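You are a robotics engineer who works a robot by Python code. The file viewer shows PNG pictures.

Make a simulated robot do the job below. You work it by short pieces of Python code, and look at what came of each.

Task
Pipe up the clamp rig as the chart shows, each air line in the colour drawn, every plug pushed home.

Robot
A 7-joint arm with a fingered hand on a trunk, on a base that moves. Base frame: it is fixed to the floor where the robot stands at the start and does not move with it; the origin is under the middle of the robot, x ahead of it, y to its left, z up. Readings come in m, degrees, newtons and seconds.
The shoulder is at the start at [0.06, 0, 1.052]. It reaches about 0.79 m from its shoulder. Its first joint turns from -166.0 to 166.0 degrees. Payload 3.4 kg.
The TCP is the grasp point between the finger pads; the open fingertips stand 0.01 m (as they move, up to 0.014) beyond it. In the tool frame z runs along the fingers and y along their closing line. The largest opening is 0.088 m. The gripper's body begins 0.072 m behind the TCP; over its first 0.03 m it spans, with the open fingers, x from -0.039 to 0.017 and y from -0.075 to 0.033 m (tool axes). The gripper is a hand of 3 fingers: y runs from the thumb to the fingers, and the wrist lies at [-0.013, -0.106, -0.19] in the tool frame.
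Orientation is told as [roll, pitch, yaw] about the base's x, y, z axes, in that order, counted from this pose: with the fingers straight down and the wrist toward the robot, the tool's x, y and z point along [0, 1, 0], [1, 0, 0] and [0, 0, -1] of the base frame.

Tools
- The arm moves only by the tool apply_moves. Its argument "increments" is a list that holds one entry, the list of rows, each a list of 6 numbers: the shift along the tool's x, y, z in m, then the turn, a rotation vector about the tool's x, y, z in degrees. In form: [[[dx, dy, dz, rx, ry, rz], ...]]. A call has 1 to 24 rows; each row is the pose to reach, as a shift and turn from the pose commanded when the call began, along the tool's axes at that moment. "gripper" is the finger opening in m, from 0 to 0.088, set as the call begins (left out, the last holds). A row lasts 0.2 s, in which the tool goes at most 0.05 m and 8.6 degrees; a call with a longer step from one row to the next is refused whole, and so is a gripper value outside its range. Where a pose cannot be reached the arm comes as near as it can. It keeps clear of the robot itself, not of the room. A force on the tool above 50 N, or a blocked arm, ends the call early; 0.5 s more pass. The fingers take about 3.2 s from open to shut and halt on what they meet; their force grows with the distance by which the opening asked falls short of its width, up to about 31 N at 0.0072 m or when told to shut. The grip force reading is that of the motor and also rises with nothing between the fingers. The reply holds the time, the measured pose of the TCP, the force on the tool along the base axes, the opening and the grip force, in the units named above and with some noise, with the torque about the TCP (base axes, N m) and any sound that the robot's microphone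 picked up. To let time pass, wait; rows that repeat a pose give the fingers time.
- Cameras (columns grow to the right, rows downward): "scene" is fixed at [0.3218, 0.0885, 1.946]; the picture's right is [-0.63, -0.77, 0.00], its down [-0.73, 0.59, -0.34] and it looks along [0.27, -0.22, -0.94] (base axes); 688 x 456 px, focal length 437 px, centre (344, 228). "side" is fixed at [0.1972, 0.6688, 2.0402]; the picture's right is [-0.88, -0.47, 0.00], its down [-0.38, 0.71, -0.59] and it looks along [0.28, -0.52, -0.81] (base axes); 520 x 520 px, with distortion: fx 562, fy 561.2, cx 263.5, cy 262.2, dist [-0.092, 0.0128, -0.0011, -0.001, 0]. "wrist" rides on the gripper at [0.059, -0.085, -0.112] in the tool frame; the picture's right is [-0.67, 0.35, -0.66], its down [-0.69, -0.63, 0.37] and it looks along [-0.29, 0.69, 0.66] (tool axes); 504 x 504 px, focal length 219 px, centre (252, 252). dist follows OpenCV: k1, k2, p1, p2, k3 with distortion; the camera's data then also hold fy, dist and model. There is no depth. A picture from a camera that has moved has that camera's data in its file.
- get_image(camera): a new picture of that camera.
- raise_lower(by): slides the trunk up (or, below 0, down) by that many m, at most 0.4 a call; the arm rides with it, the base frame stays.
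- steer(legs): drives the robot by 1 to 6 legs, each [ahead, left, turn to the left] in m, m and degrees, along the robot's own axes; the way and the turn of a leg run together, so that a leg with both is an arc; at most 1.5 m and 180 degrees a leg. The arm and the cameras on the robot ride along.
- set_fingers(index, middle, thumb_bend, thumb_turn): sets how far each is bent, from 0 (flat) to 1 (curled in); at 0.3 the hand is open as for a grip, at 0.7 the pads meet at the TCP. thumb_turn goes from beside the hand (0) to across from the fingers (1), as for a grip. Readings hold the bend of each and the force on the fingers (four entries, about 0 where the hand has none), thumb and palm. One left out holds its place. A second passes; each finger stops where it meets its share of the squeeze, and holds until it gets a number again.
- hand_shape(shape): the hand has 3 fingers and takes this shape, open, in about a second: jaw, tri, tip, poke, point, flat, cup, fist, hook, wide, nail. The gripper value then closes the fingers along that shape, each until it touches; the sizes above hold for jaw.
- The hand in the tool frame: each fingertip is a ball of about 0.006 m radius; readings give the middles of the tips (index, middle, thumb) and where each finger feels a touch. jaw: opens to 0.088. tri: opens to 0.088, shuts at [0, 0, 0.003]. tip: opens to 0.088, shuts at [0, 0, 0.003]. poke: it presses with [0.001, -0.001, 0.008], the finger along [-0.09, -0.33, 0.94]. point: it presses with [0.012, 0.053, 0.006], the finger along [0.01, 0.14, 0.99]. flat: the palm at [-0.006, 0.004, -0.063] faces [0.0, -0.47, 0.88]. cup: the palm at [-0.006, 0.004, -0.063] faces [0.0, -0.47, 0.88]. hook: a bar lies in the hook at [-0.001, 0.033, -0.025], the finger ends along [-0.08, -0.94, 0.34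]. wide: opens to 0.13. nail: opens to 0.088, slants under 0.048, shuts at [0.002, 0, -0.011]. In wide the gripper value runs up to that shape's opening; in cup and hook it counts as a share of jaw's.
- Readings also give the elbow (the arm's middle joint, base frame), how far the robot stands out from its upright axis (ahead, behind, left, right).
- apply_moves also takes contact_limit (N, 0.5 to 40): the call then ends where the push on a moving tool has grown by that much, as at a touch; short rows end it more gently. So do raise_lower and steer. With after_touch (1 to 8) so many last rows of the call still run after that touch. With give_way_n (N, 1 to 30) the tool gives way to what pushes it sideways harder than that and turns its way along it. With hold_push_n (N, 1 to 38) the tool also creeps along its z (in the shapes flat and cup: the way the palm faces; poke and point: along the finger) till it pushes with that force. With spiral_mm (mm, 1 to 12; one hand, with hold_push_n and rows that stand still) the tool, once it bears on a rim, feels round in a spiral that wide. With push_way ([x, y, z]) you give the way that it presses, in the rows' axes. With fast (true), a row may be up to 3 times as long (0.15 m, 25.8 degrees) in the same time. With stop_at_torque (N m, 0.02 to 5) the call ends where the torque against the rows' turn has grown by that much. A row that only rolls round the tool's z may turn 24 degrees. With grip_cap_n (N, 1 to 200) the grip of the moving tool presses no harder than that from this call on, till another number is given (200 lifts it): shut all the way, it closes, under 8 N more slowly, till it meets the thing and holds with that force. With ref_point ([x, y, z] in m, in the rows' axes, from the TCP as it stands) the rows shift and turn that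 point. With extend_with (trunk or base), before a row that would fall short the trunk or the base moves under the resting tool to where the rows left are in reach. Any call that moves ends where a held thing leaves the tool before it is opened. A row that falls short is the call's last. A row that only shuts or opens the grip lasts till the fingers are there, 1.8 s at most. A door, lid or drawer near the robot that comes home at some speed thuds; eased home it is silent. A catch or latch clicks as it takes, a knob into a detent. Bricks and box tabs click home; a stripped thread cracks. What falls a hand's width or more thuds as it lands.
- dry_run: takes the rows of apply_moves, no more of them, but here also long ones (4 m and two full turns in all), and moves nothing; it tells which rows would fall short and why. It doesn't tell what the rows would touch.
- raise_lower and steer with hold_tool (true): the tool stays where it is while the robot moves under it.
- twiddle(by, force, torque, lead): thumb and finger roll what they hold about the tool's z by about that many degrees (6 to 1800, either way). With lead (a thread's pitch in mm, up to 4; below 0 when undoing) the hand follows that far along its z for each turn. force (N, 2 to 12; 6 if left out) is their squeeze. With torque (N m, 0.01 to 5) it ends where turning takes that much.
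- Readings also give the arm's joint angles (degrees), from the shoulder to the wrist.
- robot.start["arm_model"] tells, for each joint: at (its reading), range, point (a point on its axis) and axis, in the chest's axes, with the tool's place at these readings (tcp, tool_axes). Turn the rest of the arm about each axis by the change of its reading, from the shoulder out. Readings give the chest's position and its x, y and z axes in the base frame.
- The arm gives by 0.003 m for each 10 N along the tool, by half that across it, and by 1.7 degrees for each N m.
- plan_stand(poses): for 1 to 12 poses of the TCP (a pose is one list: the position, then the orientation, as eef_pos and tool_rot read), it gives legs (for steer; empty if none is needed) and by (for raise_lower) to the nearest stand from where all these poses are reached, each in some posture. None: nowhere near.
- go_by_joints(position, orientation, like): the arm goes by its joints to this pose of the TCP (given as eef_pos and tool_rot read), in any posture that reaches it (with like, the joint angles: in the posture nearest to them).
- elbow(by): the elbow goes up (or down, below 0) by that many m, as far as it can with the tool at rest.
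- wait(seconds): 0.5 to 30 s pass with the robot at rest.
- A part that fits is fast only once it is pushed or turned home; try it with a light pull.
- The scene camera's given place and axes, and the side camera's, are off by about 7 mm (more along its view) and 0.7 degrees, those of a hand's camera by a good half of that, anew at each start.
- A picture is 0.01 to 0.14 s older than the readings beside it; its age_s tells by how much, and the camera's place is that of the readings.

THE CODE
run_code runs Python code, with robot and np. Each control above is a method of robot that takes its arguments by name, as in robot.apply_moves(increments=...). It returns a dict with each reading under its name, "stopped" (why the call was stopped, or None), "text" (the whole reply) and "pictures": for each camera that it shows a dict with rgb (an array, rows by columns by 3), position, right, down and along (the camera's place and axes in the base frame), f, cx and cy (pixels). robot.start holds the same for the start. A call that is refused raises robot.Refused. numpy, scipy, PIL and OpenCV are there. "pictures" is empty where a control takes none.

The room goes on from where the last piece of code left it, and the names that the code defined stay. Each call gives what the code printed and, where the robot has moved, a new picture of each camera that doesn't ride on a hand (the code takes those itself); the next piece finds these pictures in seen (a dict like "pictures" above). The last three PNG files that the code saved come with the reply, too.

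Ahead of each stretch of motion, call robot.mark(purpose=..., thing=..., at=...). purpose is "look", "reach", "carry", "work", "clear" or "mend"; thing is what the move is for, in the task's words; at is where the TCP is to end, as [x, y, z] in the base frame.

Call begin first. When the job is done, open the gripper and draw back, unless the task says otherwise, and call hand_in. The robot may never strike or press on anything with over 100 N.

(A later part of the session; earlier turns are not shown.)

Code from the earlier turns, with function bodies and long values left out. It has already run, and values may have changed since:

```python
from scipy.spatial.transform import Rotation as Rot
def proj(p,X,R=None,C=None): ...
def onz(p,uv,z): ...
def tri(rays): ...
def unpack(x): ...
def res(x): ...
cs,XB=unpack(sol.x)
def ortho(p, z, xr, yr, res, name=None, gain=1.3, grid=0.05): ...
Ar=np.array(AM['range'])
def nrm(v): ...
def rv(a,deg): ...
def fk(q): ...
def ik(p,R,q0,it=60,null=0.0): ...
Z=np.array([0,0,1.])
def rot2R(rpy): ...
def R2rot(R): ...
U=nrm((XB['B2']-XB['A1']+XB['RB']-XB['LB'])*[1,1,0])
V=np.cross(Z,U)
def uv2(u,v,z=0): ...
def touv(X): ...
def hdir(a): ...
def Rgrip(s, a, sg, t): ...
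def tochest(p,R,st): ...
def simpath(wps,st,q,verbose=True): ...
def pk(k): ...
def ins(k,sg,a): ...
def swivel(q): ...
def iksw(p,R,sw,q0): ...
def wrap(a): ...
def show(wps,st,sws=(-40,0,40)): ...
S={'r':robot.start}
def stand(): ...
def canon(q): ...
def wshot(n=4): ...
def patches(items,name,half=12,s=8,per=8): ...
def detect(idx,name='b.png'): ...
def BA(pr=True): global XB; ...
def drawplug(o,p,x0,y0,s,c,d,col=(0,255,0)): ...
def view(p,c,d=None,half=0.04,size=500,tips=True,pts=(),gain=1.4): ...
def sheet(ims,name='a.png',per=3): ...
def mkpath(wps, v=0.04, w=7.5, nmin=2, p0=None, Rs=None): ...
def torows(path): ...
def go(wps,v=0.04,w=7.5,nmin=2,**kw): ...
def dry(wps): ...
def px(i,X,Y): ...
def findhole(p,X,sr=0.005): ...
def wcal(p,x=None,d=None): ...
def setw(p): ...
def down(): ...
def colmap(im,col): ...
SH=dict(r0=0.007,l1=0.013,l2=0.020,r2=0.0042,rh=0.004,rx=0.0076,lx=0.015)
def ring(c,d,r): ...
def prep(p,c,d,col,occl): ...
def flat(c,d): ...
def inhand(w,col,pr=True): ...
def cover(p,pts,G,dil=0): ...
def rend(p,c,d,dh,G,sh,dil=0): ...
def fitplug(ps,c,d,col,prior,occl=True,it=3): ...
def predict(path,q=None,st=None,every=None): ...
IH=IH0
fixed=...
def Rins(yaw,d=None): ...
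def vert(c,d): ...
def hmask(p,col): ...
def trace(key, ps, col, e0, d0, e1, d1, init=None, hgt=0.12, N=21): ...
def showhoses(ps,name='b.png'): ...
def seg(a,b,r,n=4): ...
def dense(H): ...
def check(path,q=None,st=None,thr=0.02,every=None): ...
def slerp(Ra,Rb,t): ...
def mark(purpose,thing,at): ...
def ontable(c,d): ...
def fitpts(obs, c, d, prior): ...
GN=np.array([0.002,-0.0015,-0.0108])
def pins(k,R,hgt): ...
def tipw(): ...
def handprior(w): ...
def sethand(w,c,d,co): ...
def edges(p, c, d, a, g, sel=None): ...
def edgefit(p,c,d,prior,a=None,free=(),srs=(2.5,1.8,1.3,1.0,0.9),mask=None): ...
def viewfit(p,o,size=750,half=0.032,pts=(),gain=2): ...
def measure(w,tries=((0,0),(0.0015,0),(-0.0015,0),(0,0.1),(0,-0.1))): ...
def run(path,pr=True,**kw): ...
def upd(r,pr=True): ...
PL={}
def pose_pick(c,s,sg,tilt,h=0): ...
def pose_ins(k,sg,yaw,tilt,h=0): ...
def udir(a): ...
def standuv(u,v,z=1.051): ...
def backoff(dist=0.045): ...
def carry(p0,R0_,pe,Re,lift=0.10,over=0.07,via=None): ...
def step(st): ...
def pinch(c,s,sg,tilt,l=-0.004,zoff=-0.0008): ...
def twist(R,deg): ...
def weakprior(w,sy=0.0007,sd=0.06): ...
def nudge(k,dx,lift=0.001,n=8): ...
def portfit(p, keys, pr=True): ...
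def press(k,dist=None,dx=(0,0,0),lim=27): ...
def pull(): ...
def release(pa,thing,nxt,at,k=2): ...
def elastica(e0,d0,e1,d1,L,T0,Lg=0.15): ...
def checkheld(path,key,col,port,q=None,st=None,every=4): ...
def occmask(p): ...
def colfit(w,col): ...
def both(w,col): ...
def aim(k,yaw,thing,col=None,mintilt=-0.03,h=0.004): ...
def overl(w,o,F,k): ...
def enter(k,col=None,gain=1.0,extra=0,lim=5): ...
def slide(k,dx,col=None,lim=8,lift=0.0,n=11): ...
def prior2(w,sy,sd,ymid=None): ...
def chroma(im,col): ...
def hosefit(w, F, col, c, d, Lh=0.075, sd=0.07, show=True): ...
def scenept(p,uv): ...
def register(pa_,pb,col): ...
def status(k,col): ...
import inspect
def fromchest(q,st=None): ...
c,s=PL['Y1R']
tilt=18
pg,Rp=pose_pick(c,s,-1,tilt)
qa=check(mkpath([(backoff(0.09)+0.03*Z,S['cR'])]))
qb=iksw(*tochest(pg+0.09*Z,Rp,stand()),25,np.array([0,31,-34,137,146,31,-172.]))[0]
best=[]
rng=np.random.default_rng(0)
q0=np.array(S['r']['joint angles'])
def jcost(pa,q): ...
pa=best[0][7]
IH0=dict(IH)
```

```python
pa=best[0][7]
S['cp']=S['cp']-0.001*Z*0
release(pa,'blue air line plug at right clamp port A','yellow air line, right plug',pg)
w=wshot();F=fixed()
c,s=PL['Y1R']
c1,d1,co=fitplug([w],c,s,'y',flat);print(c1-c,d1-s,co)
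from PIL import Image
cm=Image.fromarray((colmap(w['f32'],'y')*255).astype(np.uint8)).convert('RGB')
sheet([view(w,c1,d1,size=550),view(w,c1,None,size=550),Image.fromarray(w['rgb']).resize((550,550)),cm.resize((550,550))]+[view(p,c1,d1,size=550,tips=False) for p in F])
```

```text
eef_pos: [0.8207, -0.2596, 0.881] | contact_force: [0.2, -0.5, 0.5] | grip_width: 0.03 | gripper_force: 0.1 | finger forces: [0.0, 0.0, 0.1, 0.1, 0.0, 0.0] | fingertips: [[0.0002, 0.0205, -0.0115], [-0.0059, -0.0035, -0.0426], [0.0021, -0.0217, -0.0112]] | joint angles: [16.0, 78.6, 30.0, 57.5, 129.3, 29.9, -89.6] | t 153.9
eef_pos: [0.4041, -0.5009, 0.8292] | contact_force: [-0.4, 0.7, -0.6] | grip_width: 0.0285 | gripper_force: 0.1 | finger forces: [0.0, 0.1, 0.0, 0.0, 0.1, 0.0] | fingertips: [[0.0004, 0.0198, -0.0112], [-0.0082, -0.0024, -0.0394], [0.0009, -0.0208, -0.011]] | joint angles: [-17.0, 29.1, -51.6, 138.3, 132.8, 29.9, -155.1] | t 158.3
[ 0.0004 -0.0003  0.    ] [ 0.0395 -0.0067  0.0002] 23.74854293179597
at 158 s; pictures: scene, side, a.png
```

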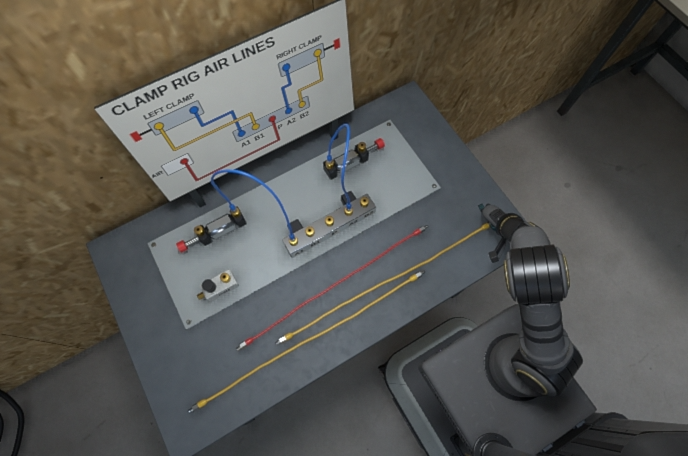

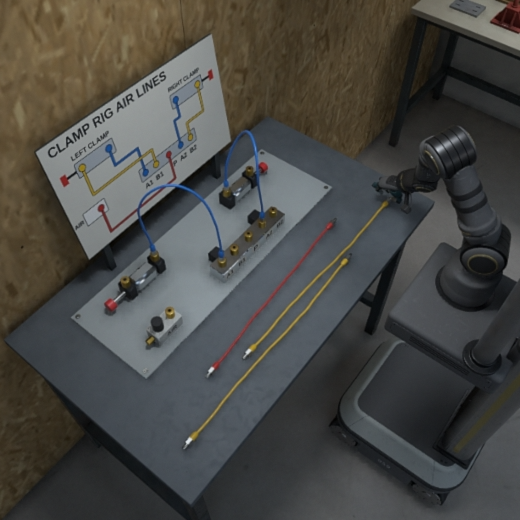

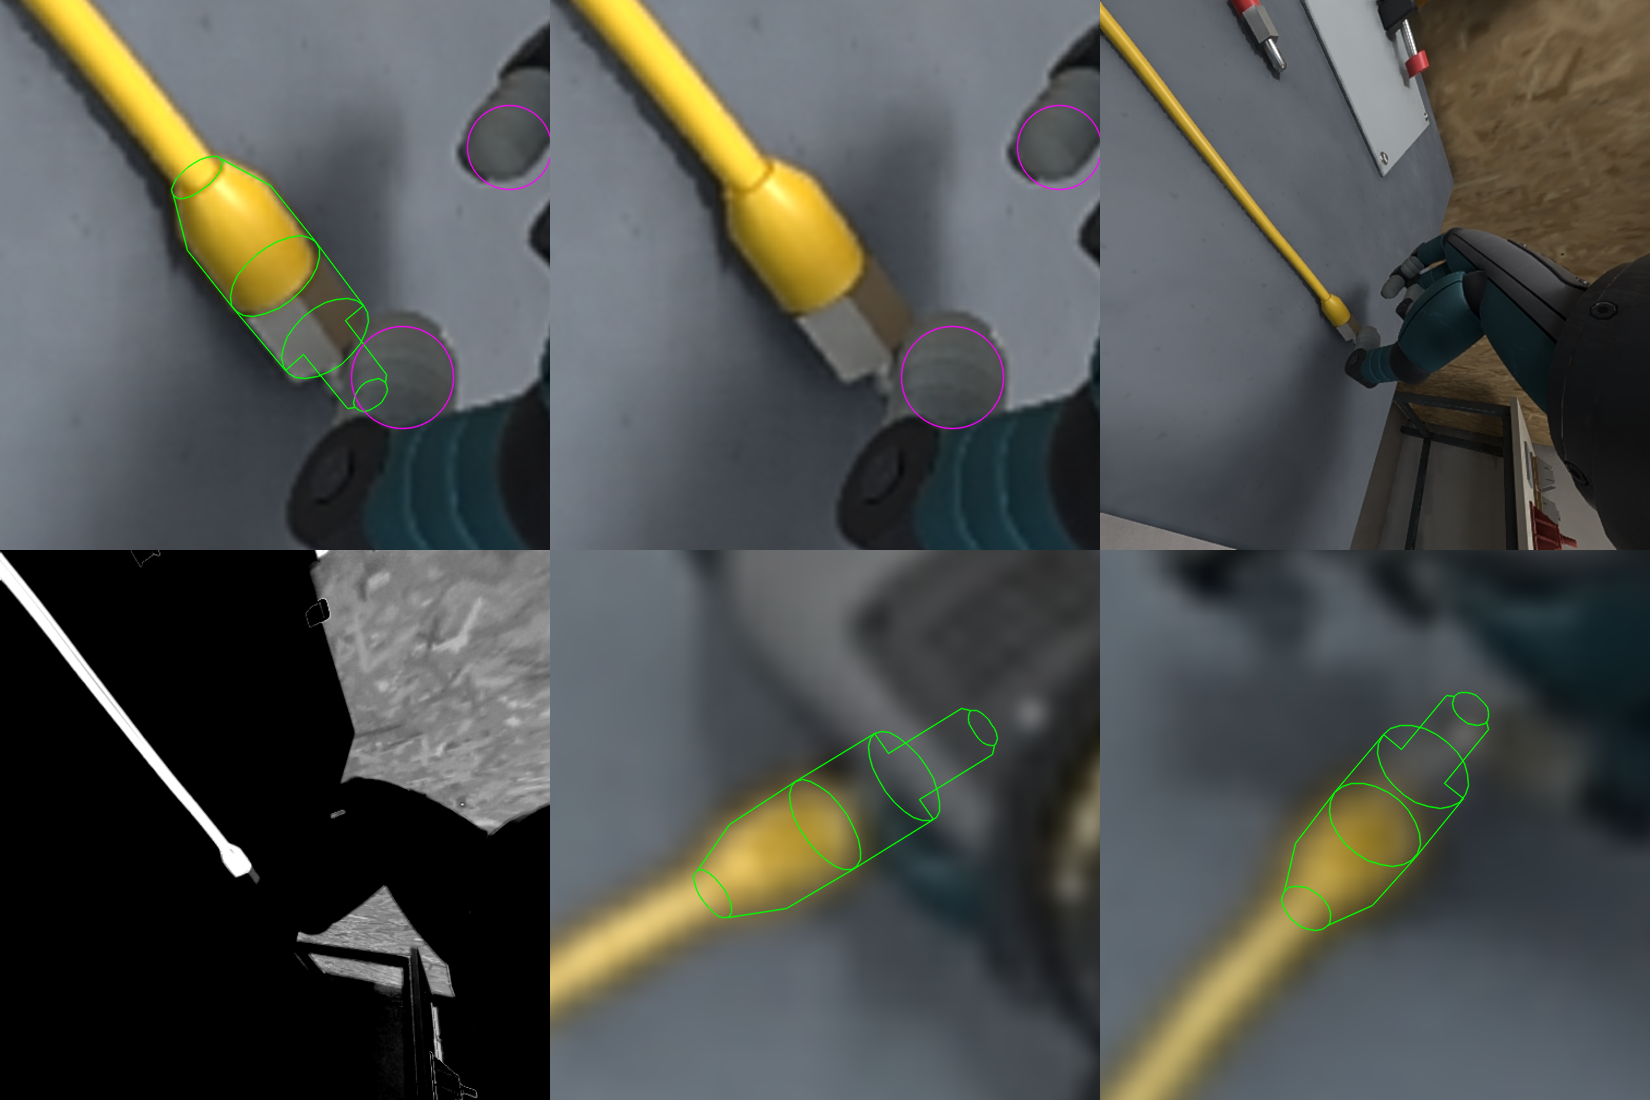

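```python
d1=nrm(d1+s*0.5)
r=pinch(c1,d1,-1,18,l=-0.005)
w=wshot();F=fixed()
im=w['f32']
for l in (-0.002,-0.006,-0.012,-0.018):
    uv=proj(w,c1+l*d1);print(np.round(im[int(uv[1]),int(uv[0])-16:int(uv[0])+17:2].T))
print(np.round(im[50:200:30,400:480:30].reshape(-1,3).T))
o,c,d=both(w,'y')
sheet([viewfit(w,o,size=550,gain=1.4),view(w,c,d,size=550),view(w,c,None,size=550,tips=False)])
```

```text
eef_pos: [0.4058, -0.5011, 0.7963] | contact_force: [-1.0, -0.9, 5.4] | grip_width: 0.0286 | gripper_force: 0.0 | finger forces: [3.8, 0.0, 0.0, 0.0, 1.9, 0.1] | fingertips: [[0.0004, 0.0198, -0.0112], [-0.0082, -0.0024, -0.0394], [0.0008, -0.0207, -0.0119]] | touch: [[0.004, 0.0164, -0.0051], -, [0.0057, -0.0165, -0.0065]] | joint angles: [-19.0, 43.3, -52.6, 136.2, 137.6, 40.7, -152.1] | t 159.8
eef_pos: [0.4065, -0.5003, 0.7964] | contact_force: [0.4, 0.1, 3.7] | mean force: [1.1, -0.72, 5.35] | grip_width: 0.013 | gripper_force: 10.4 | finger forces: [8.3, 0.1, 0.0, 0.0, 7.4, 0.0] | fingertips: [[0.0029, 0.0101, -0.0118], [-0.0083, -0.003, -0.0448], [0.0025, -0.012, -0.0127]] | touch: [[0.0037, 0.0084, -0.011], -, [0.0024, -0.009, -0.0108]] | joint angles: [-18.9, 43.4, -52.5, 136.2, 137.8, 40.8, -152.2] | t 161.6
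tips z [0.8068 0.8077]
[[19. 15. 19. 41. 45. 46. 46. 47. 48. 56. 67. 77. 82. 88. 79. 56. 57.]
 [21. 17. 21. 43. 47. 48. 48. 48. 47. 50. 56. 65. 69. 76. 69. 52. 54.]
 [22. 19. 22. 44. 48. 49. 47. 46. 42. 30. 16. 17. 23. 36. 42. 42. 50.]]
[[31. 20. 16. 11.  8. 30. 45. 48. 57. 64. 73. 78. 83. 85. 82. 77. 68.]
 [33. 21. 17. 11.  8. 26. 38. 40. 48. 53. 61. 66. 70. 72. 69. 64. 58.]
 [36. 23. 18. 14.  8. 12. 12. 10. 12. 10. 13. 17. 21. 24. 20. 16. 26.]]
[[50. 44. 31. 16. 11. 40. 58. 59. 68. 74. 80. 85. 87. 88. 85. 81. 74.]
 [54. 47. 33. 16. 11. 36. 50. 49. 57. 62. 66. 70. 72. 73. 71. 68. 61.]
 [57. 50. 36. 18.  9. 18. 14.  8. 11. 11. 12. 14. 16. 15. 13. 11.  8.]]
[[ 72.  71.  54.  42.  21.  18.  26.  64.  69.  81.  94.  98. 102. 101.  94.  88.  80.]
 [ 76.  75.  57.  44.  21.  19.  22.  54.  57.  67.  76.  80.  82.  81.  75.  70.  65.]
 [ 81.  80.  61.  46.  24.  20.  10.  18.  11.  16.  20.  19.  22.  23.  16.  11.  10.]]
[[114. 106.  93. 105. 103. 120. 100.  98.  96.  95.  93.  99.  98.  95.  90.]
 [ 93.  89.  73.  88.  85. 102.  82.  82.  78.  80.  76.  83.  85.  78.  76.]
 [ 65.  63.  47.  64.  61.  74.  58.  58.  53.  56.  54.  59.  63.  55.  54.]]
in hand c [-0.0007 -0.0007 -0.0133] d [-0.9461  0.0125  0.3237] tilt 18.9 pinch at -0.0028 axis off [-0.0007  0.0002 -0.002 ] cost 16.4 | world d [-0.1526 -0.9881 -0.0189] tip [ 0.4021 -0.5244  0.8087]
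fits ['10.6:0.60', '10.7:0.61', '9.7:0.61', '9.9:0.61', '9.7:0.61', '9.9:0.61']
in hand c [-0.0002 -0.0007 -0.0138] d [-0.9498  0.01    0.3126] tilt 18.2 pinch at -0.0023 axis off [-0.0007  0.0003 -0.0023] cost 10.7 | world d [-0.1552 -0.9879 -0.0072] tip [ 0.4021 -0.5239  0.8094]
in hand c [-0.0004 -0.0007 -0.0135] d [-0.948   0.0113  0.3181] tilt 18.6 pinch at -0.0026 axis off [-0.0007  0.0002 -0.0021] cost 0.0 | world d [-0.1539 -0.988  -0.0131] tip [ 0.4021 -0.5242  0.8091]
at 162 s; pictures: scene, side, a.png
```

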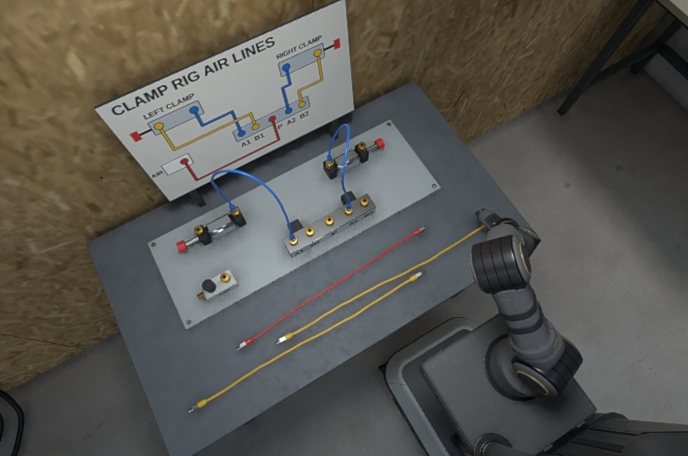

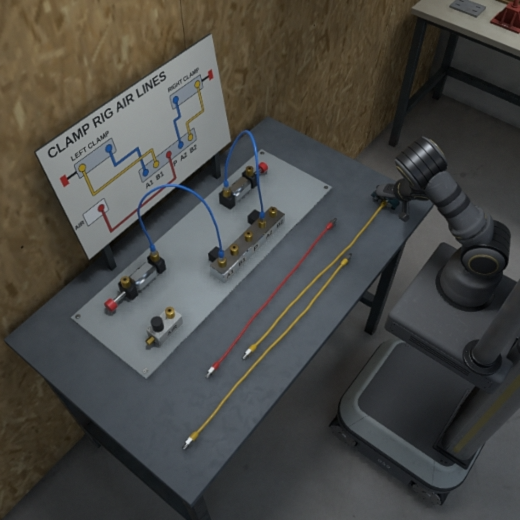

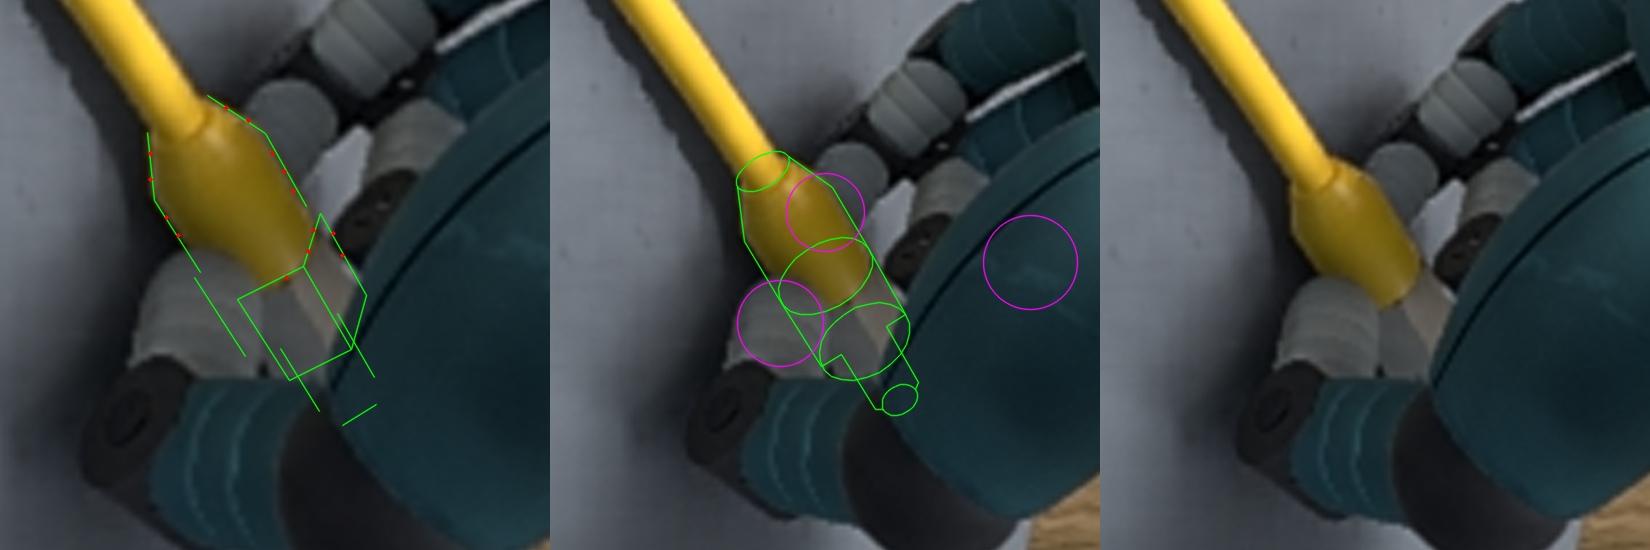

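```python
_cm=colmap
def colmap(im,col):
    R,G,B=im[...,0],im[...,1],im[...,2]
    if col=='y': return np.clip(((R-B)/(R+8)-0.44)/0.16,0,1)*np.clip((G/(R+1)-0.5)/0.15,0,1)
    return _cm(im,col)
def optpath(build,n=50,swmax=35,q0=None,seed=0,tail=None):
    rng=np.random.default_rng(seed);q0=np.array(S['r']['joint angles']) if q0 is None else q0;out=[]
    for i in range(n):
        pa,info=build(rng);L,Q=jcost(pa+(tail or []),q0);mm=np.minimum(Q-Ar[:,0],Ar[:,1]-Q)[:,[0,1,2,4,5,6]].min();sw=swivel(Q[-1])
        out.append((L+100*len(pa)+2*max(0,abs(sw)-swmax)**2+5*max(0,15-mm)**2,pa,info,Q[-1],sw,mm,np.abs(np.diff(Q,axis=0)).max()))
    out.sort(key=lambda x:x[0])
    for b in out[:4]: print('%.0f n%d'%(b[0],len(b[1])),b[2],np.round(b[3]),'sw %.0f mm %.0f dq %.0f'%b[4:])
    return out
def build(rng):
    yaw=rng.uniform(42,55);Ri=Rins(yaw);p_=pins('RB',Ri,0.018);g=rng.uniform(0.55,0.95);rr=rng.normal(0,9,3)
    vp=uv2(0.34+rng.normal(0,0.012),-0.03+rng.normal(0,0.04),0.95+rng.normal(0,0.01))
    return carry(S['cp'],S['cR'],p_,Ri,0.08,0.04,via=[(vp,Rot.from_rotvec(np.radians(rr)).as_matrix()@slerp(S['cR'],Ri,g))]),(round(yaw,1),round(g,2),np.round(rr),touv(vp))
out=optpath(build,70)
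pa=out[0][1];check(pa,every=3)
for p,R in pa[::2]: print(touv(p),np.round([(R@IH['d'])@U,(R@IH['d'])@V,(R@IH['d'])[2]],2))
```

```text
2692 n21 (47.8, 0.71, array([-10., -15.,  -3.]), array([0.3434, 0.0213, 0.9528])) [ -1.  63. -13.  68. 148.  32. -66.] sw 12 mm 16 dq 10
2852 n22 (47.9, 0.87, array([-11.,  -6.,  -4.]), array([0.326 , 0.0396, 0.945 ])) [ -1.  63. -14.  68. 148.  33. -65.] sw 12 mm 16 dq 10
2858 n20 (48.9, 0.62, array([-11.,   2.,  -3.]), array([0.3172, 0.0083, 0.9464])) [ -3.  64. -17.  67. 147.  34. -61.] sw 15 mm 17 dq 12
2885 n21 (52.7, 0.72, array([-17.,  -1.,  -7.]), array([ 0.353 , -0.0416,  0.9508])) [ -0.  65. -16.  65. 139.  36. -56.] sw 14 mm 19 dq 11
 row 2 [ -21.   39.  -54.  137.  135.   37. -150.] elbow z 1.24 sw 31
 row 5 [ -14.   26.  -47.  128.  116.   31. -125.] elbow z 1.28 sw 19
 row 8 [  -6.   30.  -42.  118.  118.   42. -109.] elbow z 1.26 sw 19
 row 11 [ -0.  37. -35. 109. 129.  50. -99.] elbow z 1.24 sw 20
 row 14 [  1.  44. -26.  97. 140.  49. -85.] elbow z 1.22 sw 18
 row 17 [ -0.  53. -17.  81. 144.  37. -70.] elbow z 1.18 sw 14
 row 20 [ -1.  63. -13.  68. 148.  32. -66.] elbow z 1.14 sw 12
 err 0.000 margin 10 maxdq 10 | table/index -5@0; table/thumb -4@0; table/middle 18@0
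[ 0.3836 -0.215   0.7977] [ 1.    0.02 -0.01]
[ 0.3798 -0.2076  0.8113] [ 1.    0.01 -0.03]
[ 0.3637 -0.1655  0.8551] [ 0.99 -0.02 -0.15]
[ 0.3534 -0.1177  0.8899] [ 0.94 -0.05 -0.34]
[ 0.3489 -0.0769  0.9112] [ 0.86 -0.04 -0.51]
[ 0.3443 -0.0377  0.927 ] [ 0.75 -0.   -0.66]
[0.3297 0.0059 0.941 ] [ 0.6   0.04 -0.8 ]
[0.2976 0.0555 0.9512] [ 0.42  0.06 -0.91]
[0.2477 0.1033 0.9538] [ 0.23  0.04 -0.97]
[0.1964 0.1473 0.941 ] [ 0.05  0.01 -1.  ]
[0.1828 0.159  0.9151] [-0. -0. -1.]
at 162 s; pictures: none, as the robot has not moved
```

```python
def rr_(rng,s): 
    rr=rng.normal(0,s,3);return Rot.from_rotvec(np.radians(rr)).as_matrix(),np.round(rr)
def build(rng):
    yaw=rng.uniform(44,52);Ri=Rins(yaw);p_=pins('RB',Ri,0.018);p0=S['cp'];R0_=S['cR']
    A,a=rr_(rng,5);B,b=rr_(rng,5);E=Rot.from_rotvec(np.radians([-8,-4,-3])).as_matrix()
    wps=[(p0+0.05*Z,slerp(R0_,Ri,0.08)),(uv2(0.365,-0.15,0.92),A@E@slerp(R0_,Ri,0.55)),(uv2(0.31,0.03,0.95),B@E@slerp(R0_,Ri,0.92)),(p_+0.035*Z,Ri),(p_,Ri)]
    return [(p0+0.001*Z,R0_),(p0+0.005*Z,R0_)]+mkpath(wps,v=0.035,w=6.8,p0=p0+0.005*Z,Rs=R0_),(round(yaw,1),a,b)
out=optpath(build,40)
pa=out[0][1];check(pa,every=3)
for p,R in pa[::2]: print(touv(p),np.round([(R@IH['d'])@U,(R@IH['d'])@V,(R@IH['d'])[2]],2))
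```

```text
2869 n22 (47.8, array([-7.,  3.,  5.]), array([-1., -5.,  4.])) [ -2.  64. -15.  68. 149.  33. -64.] sw 14 mm 15 dq 8
2878 n22 (51.7, array([-1., -7.,  5.]), array([-10.,  -1.,  -1.])) [  0.  65. -14.  66. 140.  35. -59.] sw 13 mm 19 dq 9
2940 n23 (49.8, array([-4., -6., -3.]), array([  0., -12.,  -1.])) [ -0.  64. -13.  67. 144.  34. -62.] sw 12 mm 14 dq 9
2944 n22 (49.1, array([-1.,  3.,  1.]), array([-3.,  2.,  7.])) [ -3.  64. -18.  67. 147.  34. -60.] sw 16 mm 17 dq 9
 row 2 [ -19.   38.  -54.  137.  133.   38. -150.] elbow z 1.25 sw 30
 row 5 [ -11.   23.  -53.  135.  114.   40. -128.] elbow z 1.28 sw 19
 row 8 [  -5.   25.  -48.  130.  116.   50. -112.] elbow z 1.28 sw 18
 row 11 [  0.  33. -39. 120. 125.  59. -96.] elbow z 1.26 sw 20
 row 14 [  3.  43. -29. 105. 137.  59. -82.] elbow z 1.22 sw 19
 row 17 [ -0.  51. -21.  89. 145.  47. -71.] elbow z 1.19 sw 16
 row 20 [ -2.  62. -16.  69. 148.  33. -63.] elbow z 1.14 sw 14
 row 21 [ -2.  64. -15.  68. 149.  33. -64.] elbow z 1.14 sw 14
 err 0.000 margin 10 maxdq 8 | table/index -5@0; table/thumb -4@0; table/middle 18@0
[ 0.3836 -0.215   0.7977] [ 1.    0.02 -0.01]
[ 0.3834 -0.2143  0.8142] [ 1.    0.   -0.05]
[ 0.3794 -0.2005  0.8581] [ 0.97 -0.05 -0.22]
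[ 0.3726 -0.1766  0.8894] [ 0.91 -0.07 -0.4 ]
[ 0.3625 -0.1424  0.9116] [ 0.81 -0.06 -0.58]
[ 0.3491 -0.0981  0.927 ] [ 0.68 -0.02 -0.74]
[ 0.3331 -0.0464  0.9372] [ 0.51  0.04 -0.86]
[0.3066 0.0137 0.9452] [ 0.32  0.09 -0.94]
[0.2677 0.071  0.9496] [ 0.17  0.09 -0.98]
[0.2199 0.1213 0.9481] [ 0.07  0.04 -1.  ]
[0.1841 0.1576 0.9246] [ 0.  0. -1.]
at 162 s; pictures: none, as the robot has not moved
```

```python
yaw=47.8
mark('carry','yellow air line plug to right clamp port B',pa[-1][0])
run(pa,gripper=0.0,grip_cap_n=200)
w,o,F=status('RB','y');overl(w,o,F,'RB');print('cmd-meas',S['cp']-S['p'])
```

```text
eef_pos: [0.8065, -0.3641, 0.9149] | contact_force: [0.4, 0.0, -0.3] | grip_width: 0.0078 | gripper_force: 14.0 | finger forces: [14.2, 0.0, 0.0, 0.0, 13.3, 0.0] | fingertips: [[0.005, 0.0093, -0.0112], [-0.008, -0.001, -0.0508], [0.0018, -0.012, -0.0111]] | touch: [[0.0032, 0.0064, -0.0111], -, [0.0035, -0.0074, -0.0098]] | joint angles: [-2.0, 63.5, -14.8, 68.3, 148.3, 33.0, -63.9] | t 166.6
in hand c [ 0.0001 -0.0009 -0.0105] d [-0.9609  0.0606  0.27  ] tilt 15.7 pinch at -0.0034 axis off [-0.0001  0.0002 -0.0003] cost 44.8 | world d [-0.0113 -0.0704 -0.9975] tip [ 0.7978 -0.3715  0.8904]
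fits ['12.4:0.56', '12.3:0.57', '12.3:0.56', '12.4:0.56', '12.4:0.55', '12.4:0.56']
in hand c [-0.0005 -0.0012 -0.0122] d [-0.9809  0.0456  0.1889] tilt 10.9 pinch at -0.0036 axis off [-0.0003 -0.     -0.0018] cost 12.4 | world d [-0.086  -0.11   -0.9902] tip [ 0.7941 -0.3735  0.8906]
in hand c [-0.0002 -0.001  -0.0114] d [-0.9718  0.0531  0.2297] tilt 13.3 pinch at -0.0035 axis off [-0.0002  0.0001 -0.001 ] cost 0.0 | world d [-0.0487 -0.0903 -0.9947] tip [ 0.796  -0.3725  0.8905]
tip error [-0.0005 -0.002   0.0175]
cmd-meas [0.0006 0.0011 0.0002]
at 167 s; pictures: scene, side, a.png
```

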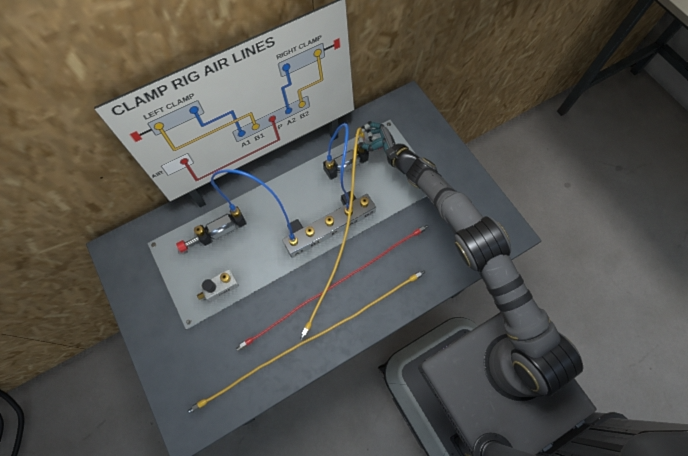

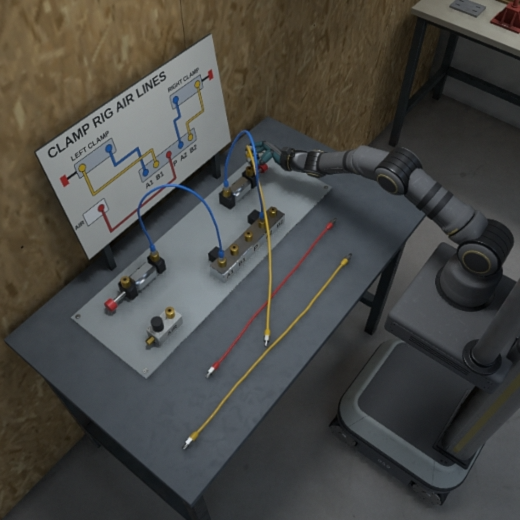

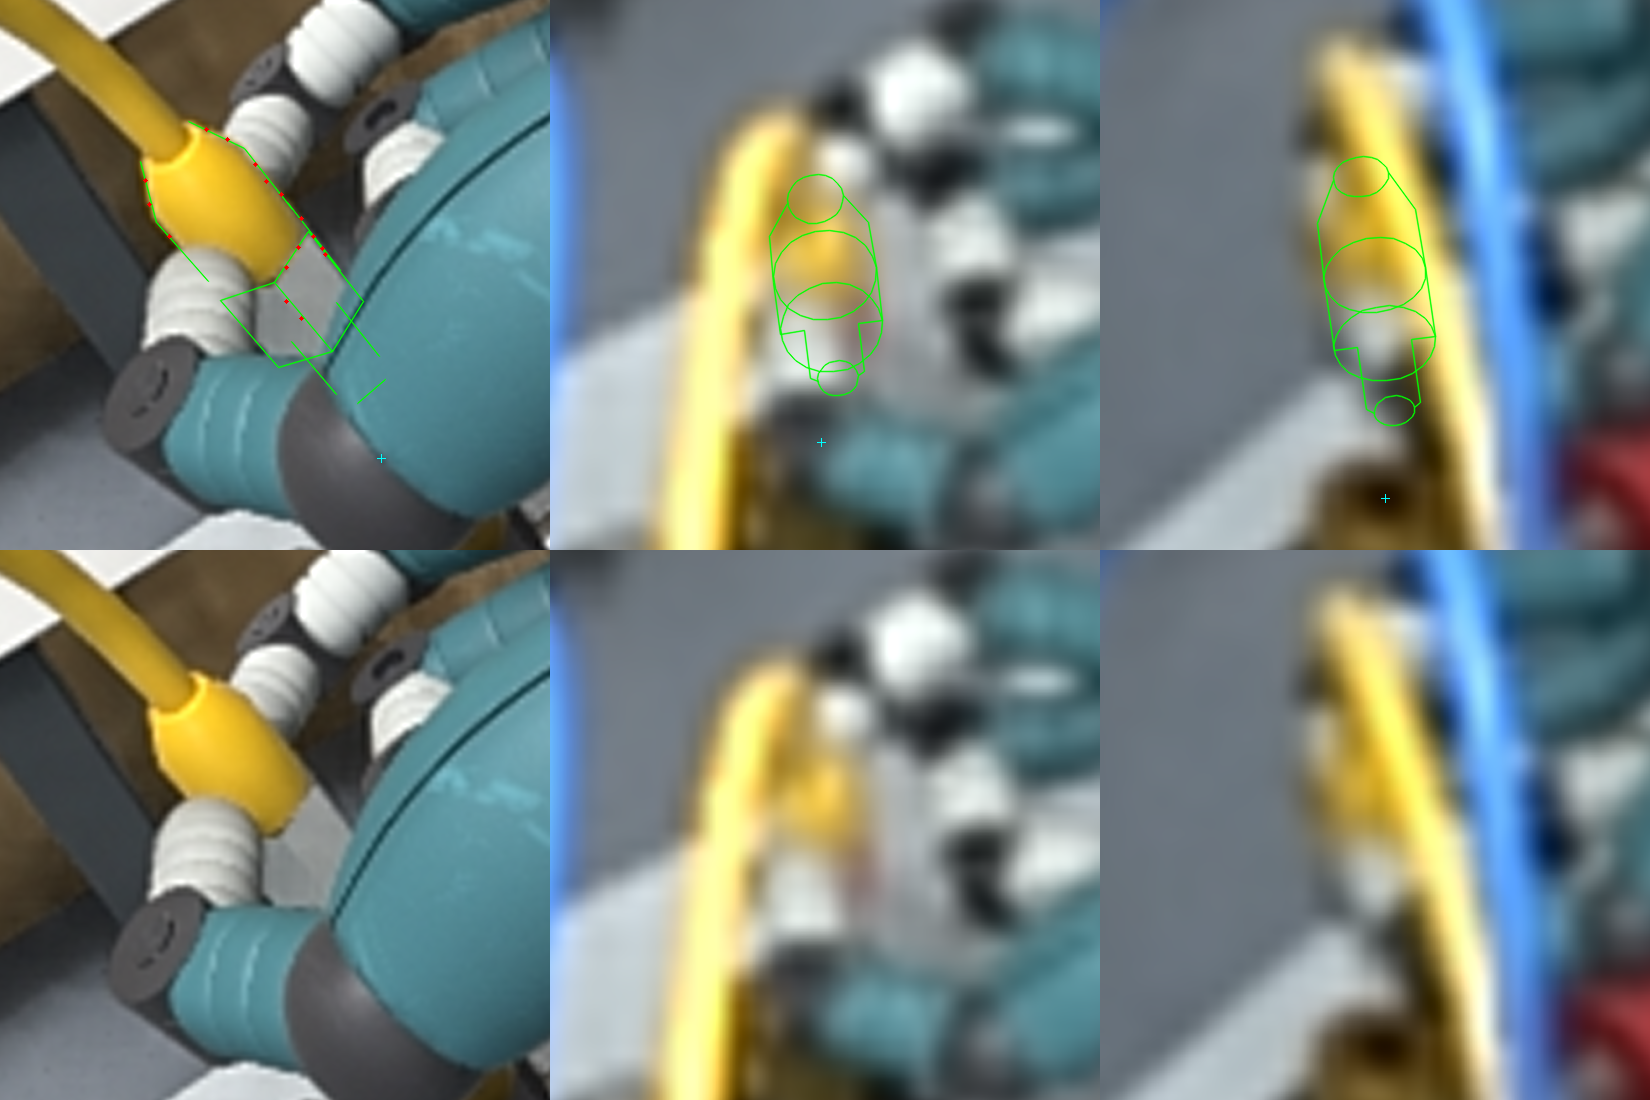

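```python
print(S['r']['text'])
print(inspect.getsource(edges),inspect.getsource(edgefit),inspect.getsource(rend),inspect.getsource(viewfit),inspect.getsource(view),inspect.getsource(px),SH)
w=wshot(8)
sheet([viewfit(w,o,size=820,half=0.026,gain=1.5),view(w,o['c'],None,half=0.026,size=820,tips=False,gain=1.5)],per=2)
```

```text
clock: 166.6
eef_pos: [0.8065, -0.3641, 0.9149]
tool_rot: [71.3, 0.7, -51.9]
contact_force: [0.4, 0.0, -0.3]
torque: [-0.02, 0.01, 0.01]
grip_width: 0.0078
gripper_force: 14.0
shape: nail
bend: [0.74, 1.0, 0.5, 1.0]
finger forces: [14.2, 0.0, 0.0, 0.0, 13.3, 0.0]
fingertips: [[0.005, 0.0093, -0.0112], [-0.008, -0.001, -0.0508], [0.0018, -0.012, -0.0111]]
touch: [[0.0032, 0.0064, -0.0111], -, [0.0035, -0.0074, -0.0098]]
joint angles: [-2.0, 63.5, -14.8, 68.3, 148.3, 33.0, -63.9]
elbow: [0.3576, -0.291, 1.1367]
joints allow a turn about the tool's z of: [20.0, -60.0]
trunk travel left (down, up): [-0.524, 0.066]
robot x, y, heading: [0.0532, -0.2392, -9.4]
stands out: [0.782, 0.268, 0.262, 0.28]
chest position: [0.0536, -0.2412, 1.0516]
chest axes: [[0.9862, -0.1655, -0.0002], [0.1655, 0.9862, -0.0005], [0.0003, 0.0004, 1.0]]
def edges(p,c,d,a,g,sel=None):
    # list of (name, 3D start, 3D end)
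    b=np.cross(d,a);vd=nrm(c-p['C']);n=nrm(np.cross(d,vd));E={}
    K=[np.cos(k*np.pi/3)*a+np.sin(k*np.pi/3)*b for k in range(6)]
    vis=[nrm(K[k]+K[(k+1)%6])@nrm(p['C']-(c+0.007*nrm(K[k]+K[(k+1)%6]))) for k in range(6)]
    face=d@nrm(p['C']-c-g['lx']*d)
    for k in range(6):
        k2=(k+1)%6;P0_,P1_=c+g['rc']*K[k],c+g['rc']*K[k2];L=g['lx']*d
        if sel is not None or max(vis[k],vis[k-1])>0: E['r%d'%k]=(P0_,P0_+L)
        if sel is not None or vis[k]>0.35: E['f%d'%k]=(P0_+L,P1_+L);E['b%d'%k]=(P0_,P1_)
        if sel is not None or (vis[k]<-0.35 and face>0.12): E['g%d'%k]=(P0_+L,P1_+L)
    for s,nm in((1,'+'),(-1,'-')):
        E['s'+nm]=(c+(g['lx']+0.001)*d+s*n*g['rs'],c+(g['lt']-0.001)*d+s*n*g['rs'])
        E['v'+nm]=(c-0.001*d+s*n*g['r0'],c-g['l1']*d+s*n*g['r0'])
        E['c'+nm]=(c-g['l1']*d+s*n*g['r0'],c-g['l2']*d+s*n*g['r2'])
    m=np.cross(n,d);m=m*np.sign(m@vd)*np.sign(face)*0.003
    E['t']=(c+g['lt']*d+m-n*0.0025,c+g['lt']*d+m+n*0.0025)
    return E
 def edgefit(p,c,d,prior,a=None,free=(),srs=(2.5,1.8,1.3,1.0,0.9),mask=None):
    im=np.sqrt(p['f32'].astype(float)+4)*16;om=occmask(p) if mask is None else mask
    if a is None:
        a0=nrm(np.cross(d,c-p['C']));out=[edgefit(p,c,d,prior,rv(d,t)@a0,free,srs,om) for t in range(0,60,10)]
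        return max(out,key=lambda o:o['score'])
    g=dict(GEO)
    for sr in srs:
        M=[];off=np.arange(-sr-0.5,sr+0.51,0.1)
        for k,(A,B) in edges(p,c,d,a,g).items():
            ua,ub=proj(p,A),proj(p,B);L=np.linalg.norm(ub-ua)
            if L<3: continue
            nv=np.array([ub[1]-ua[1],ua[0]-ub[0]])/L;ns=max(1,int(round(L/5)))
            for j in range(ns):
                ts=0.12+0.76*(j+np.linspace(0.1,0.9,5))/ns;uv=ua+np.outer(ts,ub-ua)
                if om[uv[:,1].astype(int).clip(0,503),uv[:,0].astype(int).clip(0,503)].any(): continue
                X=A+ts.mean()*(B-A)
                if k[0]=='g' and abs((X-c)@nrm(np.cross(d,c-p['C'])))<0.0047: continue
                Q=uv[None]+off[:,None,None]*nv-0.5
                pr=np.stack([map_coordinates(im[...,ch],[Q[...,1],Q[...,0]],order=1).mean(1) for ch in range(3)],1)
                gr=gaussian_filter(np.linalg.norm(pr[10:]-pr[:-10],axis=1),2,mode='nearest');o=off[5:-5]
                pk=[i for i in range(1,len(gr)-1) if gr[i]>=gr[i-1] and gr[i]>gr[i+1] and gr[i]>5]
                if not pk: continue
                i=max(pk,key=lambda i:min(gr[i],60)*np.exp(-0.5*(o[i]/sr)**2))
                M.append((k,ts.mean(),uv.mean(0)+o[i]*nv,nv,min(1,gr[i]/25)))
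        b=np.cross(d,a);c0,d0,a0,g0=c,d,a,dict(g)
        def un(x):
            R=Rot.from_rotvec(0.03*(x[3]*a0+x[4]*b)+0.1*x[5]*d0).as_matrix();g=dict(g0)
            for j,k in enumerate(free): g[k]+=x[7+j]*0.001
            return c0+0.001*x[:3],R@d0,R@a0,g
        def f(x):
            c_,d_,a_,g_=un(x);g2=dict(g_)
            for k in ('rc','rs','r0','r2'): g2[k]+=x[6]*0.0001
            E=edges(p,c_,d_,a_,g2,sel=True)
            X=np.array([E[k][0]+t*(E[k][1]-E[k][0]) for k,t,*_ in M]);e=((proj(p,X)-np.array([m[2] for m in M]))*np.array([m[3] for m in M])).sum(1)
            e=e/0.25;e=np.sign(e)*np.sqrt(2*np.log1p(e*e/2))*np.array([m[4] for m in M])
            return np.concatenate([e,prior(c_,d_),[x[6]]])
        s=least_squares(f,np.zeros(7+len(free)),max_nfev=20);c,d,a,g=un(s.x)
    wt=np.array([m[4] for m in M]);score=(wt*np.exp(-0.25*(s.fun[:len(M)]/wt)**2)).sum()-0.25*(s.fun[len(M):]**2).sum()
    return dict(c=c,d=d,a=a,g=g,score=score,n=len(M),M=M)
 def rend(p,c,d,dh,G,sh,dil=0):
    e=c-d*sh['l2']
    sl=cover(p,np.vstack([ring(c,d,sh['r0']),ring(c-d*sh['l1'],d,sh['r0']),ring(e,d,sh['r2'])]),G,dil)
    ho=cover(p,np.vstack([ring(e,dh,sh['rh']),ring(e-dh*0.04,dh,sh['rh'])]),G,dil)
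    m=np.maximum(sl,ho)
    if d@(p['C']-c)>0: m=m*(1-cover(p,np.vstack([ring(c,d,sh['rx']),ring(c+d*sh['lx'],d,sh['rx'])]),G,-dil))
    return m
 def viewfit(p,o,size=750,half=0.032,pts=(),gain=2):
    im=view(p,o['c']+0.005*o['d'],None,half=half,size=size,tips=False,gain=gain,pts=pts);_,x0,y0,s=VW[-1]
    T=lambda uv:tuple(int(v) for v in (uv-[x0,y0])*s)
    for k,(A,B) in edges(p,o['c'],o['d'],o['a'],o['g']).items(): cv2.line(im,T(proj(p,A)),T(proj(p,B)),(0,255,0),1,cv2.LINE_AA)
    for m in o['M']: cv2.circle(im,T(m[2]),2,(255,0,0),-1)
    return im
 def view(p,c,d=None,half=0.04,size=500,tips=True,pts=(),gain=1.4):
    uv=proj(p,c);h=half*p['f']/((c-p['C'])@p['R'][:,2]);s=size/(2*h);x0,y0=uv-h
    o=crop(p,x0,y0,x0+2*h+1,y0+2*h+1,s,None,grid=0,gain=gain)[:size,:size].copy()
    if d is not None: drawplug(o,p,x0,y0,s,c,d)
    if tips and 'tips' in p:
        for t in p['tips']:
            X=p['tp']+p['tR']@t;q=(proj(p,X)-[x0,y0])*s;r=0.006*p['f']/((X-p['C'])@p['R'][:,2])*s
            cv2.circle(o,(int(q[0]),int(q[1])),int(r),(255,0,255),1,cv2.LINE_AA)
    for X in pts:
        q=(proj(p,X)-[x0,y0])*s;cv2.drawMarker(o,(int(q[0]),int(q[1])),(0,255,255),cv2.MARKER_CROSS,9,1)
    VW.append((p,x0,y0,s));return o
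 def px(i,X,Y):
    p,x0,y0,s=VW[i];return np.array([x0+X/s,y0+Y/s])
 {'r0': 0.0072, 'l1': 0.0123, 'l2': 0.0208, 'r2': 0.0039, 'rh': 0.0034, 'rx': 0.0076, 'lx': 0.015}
at 167 s; pictures: a.png
```

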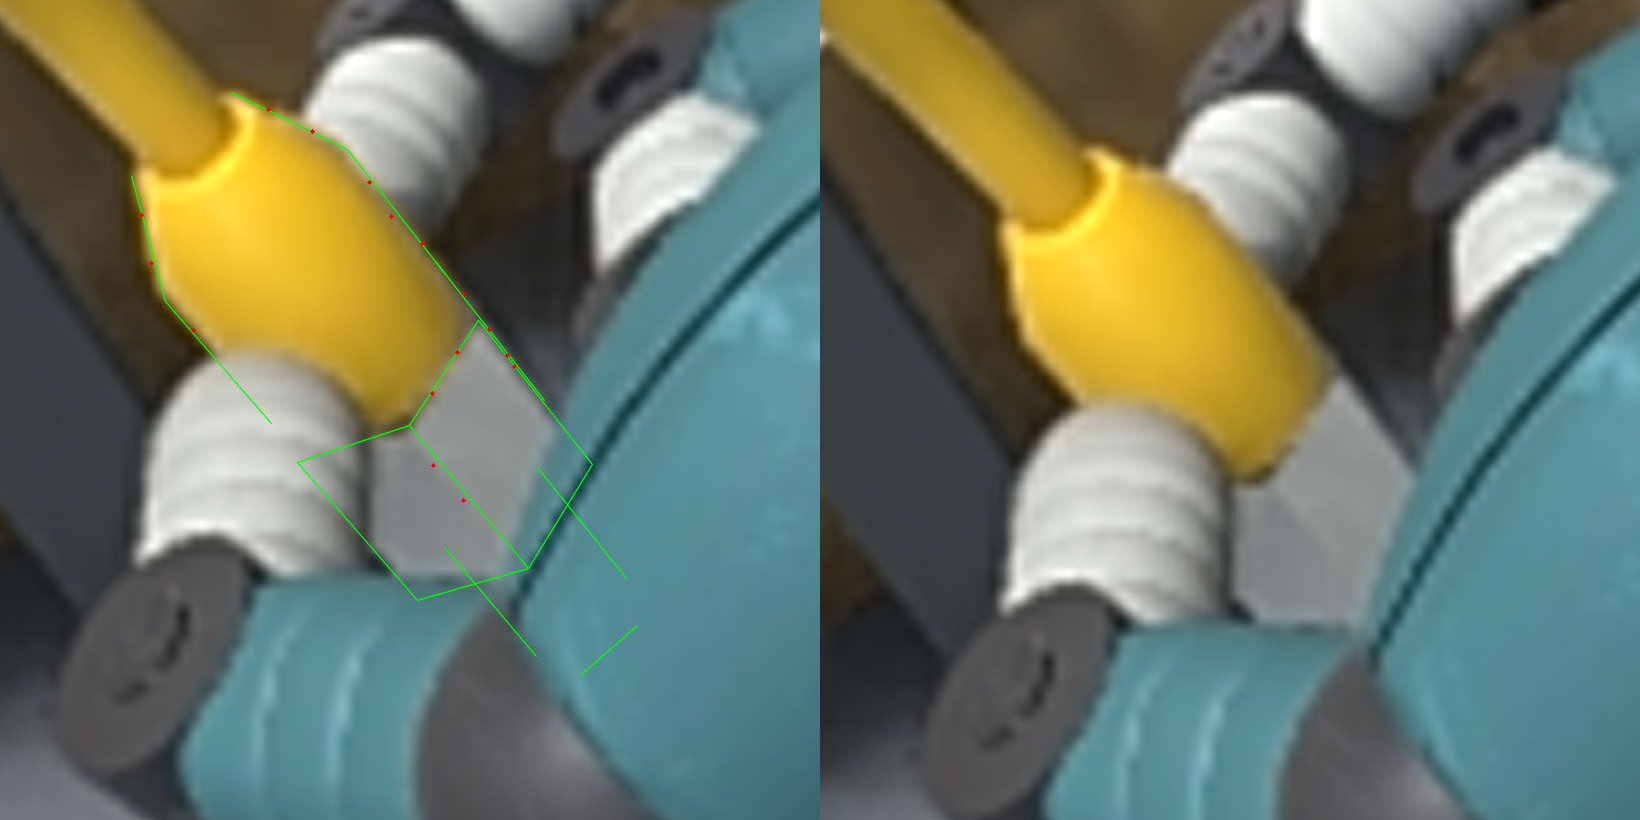

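```python
def both(w,col,wt=0.7):
    c,d=colfit(w,col);o=measure(w);c=c*(1-wt)+o['c']*wt;d=nrm(d*(1-wt)+o['d']*wt);sethand(w,c,d,0);return o,c,d
_rend=rend
def rend(p,c,d,dh,G,sh,dil=0):
    e=c-d*sh['l2'];e1=e-nrm(d+dh)*0.006
    sl=cover(p,np.vstack([ring(c,d,sh['r0']),ring(c-d*sh['l1'],d,sh['r0']),ring(e,d,sh['r2'])]),G,dil)
    ho=cover(p,np.vstack([ring(e,dh,sh['rh']),ring(e-dh*0.04,dh,sh['rh'])]),G,dil)
    m=np.maximum(sl,ho)
    if d@(p['C']-c)>0: m=m*(1-cover(p,np.vstack([ring(c,d,sh['rx']),ring(c+d*sh['lx'],d,sh['rx'])]),G,-dil))
    return m
o,c,d=both(w,'y')
def aim(k,yaw,thing,col=None,mintilt=-0.03,h=0.004,**kw):
    dd=IH['d'].copy();dd[2]=max(dd[2],mintilt);dd[1]=np.clip(dd[1]*0.7,-0.07,0.07)
    R=Rins(yaw,dd);p=pins(k,R,h);check(mkpath([(p-0.024*Z,R)]),thr=0.012)
    mark('work',thing,p-0.018*Z)
    go([(p+0.005*Z,R),(p,R)],v=0.008,w=5,**kw)
    F=fixed(8);w=wshot();o=both(w,col)[0] if col else measure(w);print('tip error',tipw()-XB[k],'cmd-meas',S['cp']-S['p']);return w,o,F
w,o,F=aim('RB',yaw,'yellow air line plug into right clamp port B','y',gripper=0.0,grip_cap_n=200)
overl(w,o,F,'RB')
```

```text
in hand c [ 0.     -0.0009 -0.0105] d [-0.9613  0.0608  0.2686] tilt 15.6 pinch at -0.0034 axis off [-0.0001  0.0002 -0.0003] cost 45.2 | world d [-0.0123 -0.0714 -0.9974] tip [ 0.7978 -0.3716  0.8904]
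fits ['12.5:0.56', '12.5:0.56', '12.3:0.56', '12.3:0.56', '12.4:0.56', '12.5:0.55']
in hand c [-0.0005 -0.0012 -0.0122] d [-0.9806  0.0457  0.1906] tilt 11.0 pinch at -0.0036 axis off [-0.0003 -0.     -0.0018] cost 12.5 | world d [-0.0846 -0.109  -0.9904] tip [ 0.7942 -0.3735  0.8906]
in hand c [-0.0003 -0.0011 -0.0117] d [-0.9755  0.0503  0.2142] tilt 12.4 pinch at -0.0035 axis off [-0.0003  0.0001 -0.0013] cost 0.0 | world d [-0.063  -0.0978 -0.9932] tip [ 0.7953 -0.3729  0.8905]
 row 2 [ -0.  71. -13.  64. 155.  40. -67.] elbow z 1.10 sw 13
 err 0.000 margin 9 maxdq 4 | pRB/thumb 4@2; pRB/index 4@2; pRB/middle 4@2
eef_pos: [0.8072, -0.3643, 0.9022] | contact_force: [0.0, 0.4, 0.6] | grip_width: 0.0081 | gripper_force: 14.0 | finger forces: [12.4, 0.0, 0.1, 0.0, 11.8, 0.1] | fingertips: [[0.0042, 0.0085, -0.0112], [-0.0075, -0.0004, -0.0496], [0.0032, -0.0116, -0.0125]] | touch: [[0.0043, 0.006, -0.0112], -, [0.0032, -0.0085, -0.0107]] | joint angles: [-0.7, 67.7, -13.2, 66.4, 153.5, 38.5, -64.8] | t 167.9
in hand c [ 0.0003 -0.0014 -0.011 ] d [-0.9654  0.0361  0.2583] tilt 15.0 pinch at -0.0035 axis off [-0.  0. -0.] cost 45.1 | world d [ 0.0377  0.0275 -0.9989] tip [ 0.799 -0.369  0.877]
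fits ['12.3:0.56', '12.5:0.56', '12.4:0.56', '12.4:0.56', '12.2:0.56', '12.4:0.56']
in hand c [-0.0002 -0.0015 -0.0125] d [-0.9786  0.0381  0.2021] tilt 11.7 pinch at -0.0037 axis off [-0.0003 -0.     -0.0014] cost 12.5 | world d [-0.0068 -0.0092 -0.9999] tip [ 0.7965 -0.371   0.8767]
in hand c [-0.     -0.0014 -0.012 ] d [-0.975   0.0375  0.219 ] tilt 12.7 pinch at -0.0036 axis off [-0.0002 -0.     -0.001 ] cost 0.0 | world d [ 0.0066  0.0018 -1.    ] tip [ 0.7972 -0.3704  0.8768]
tip error [0.0008 0.0002 0.0038] cmd-meas [-0.0012  0.0003  0.0006]
at 168 s; pictures: scene, side, a.png
```

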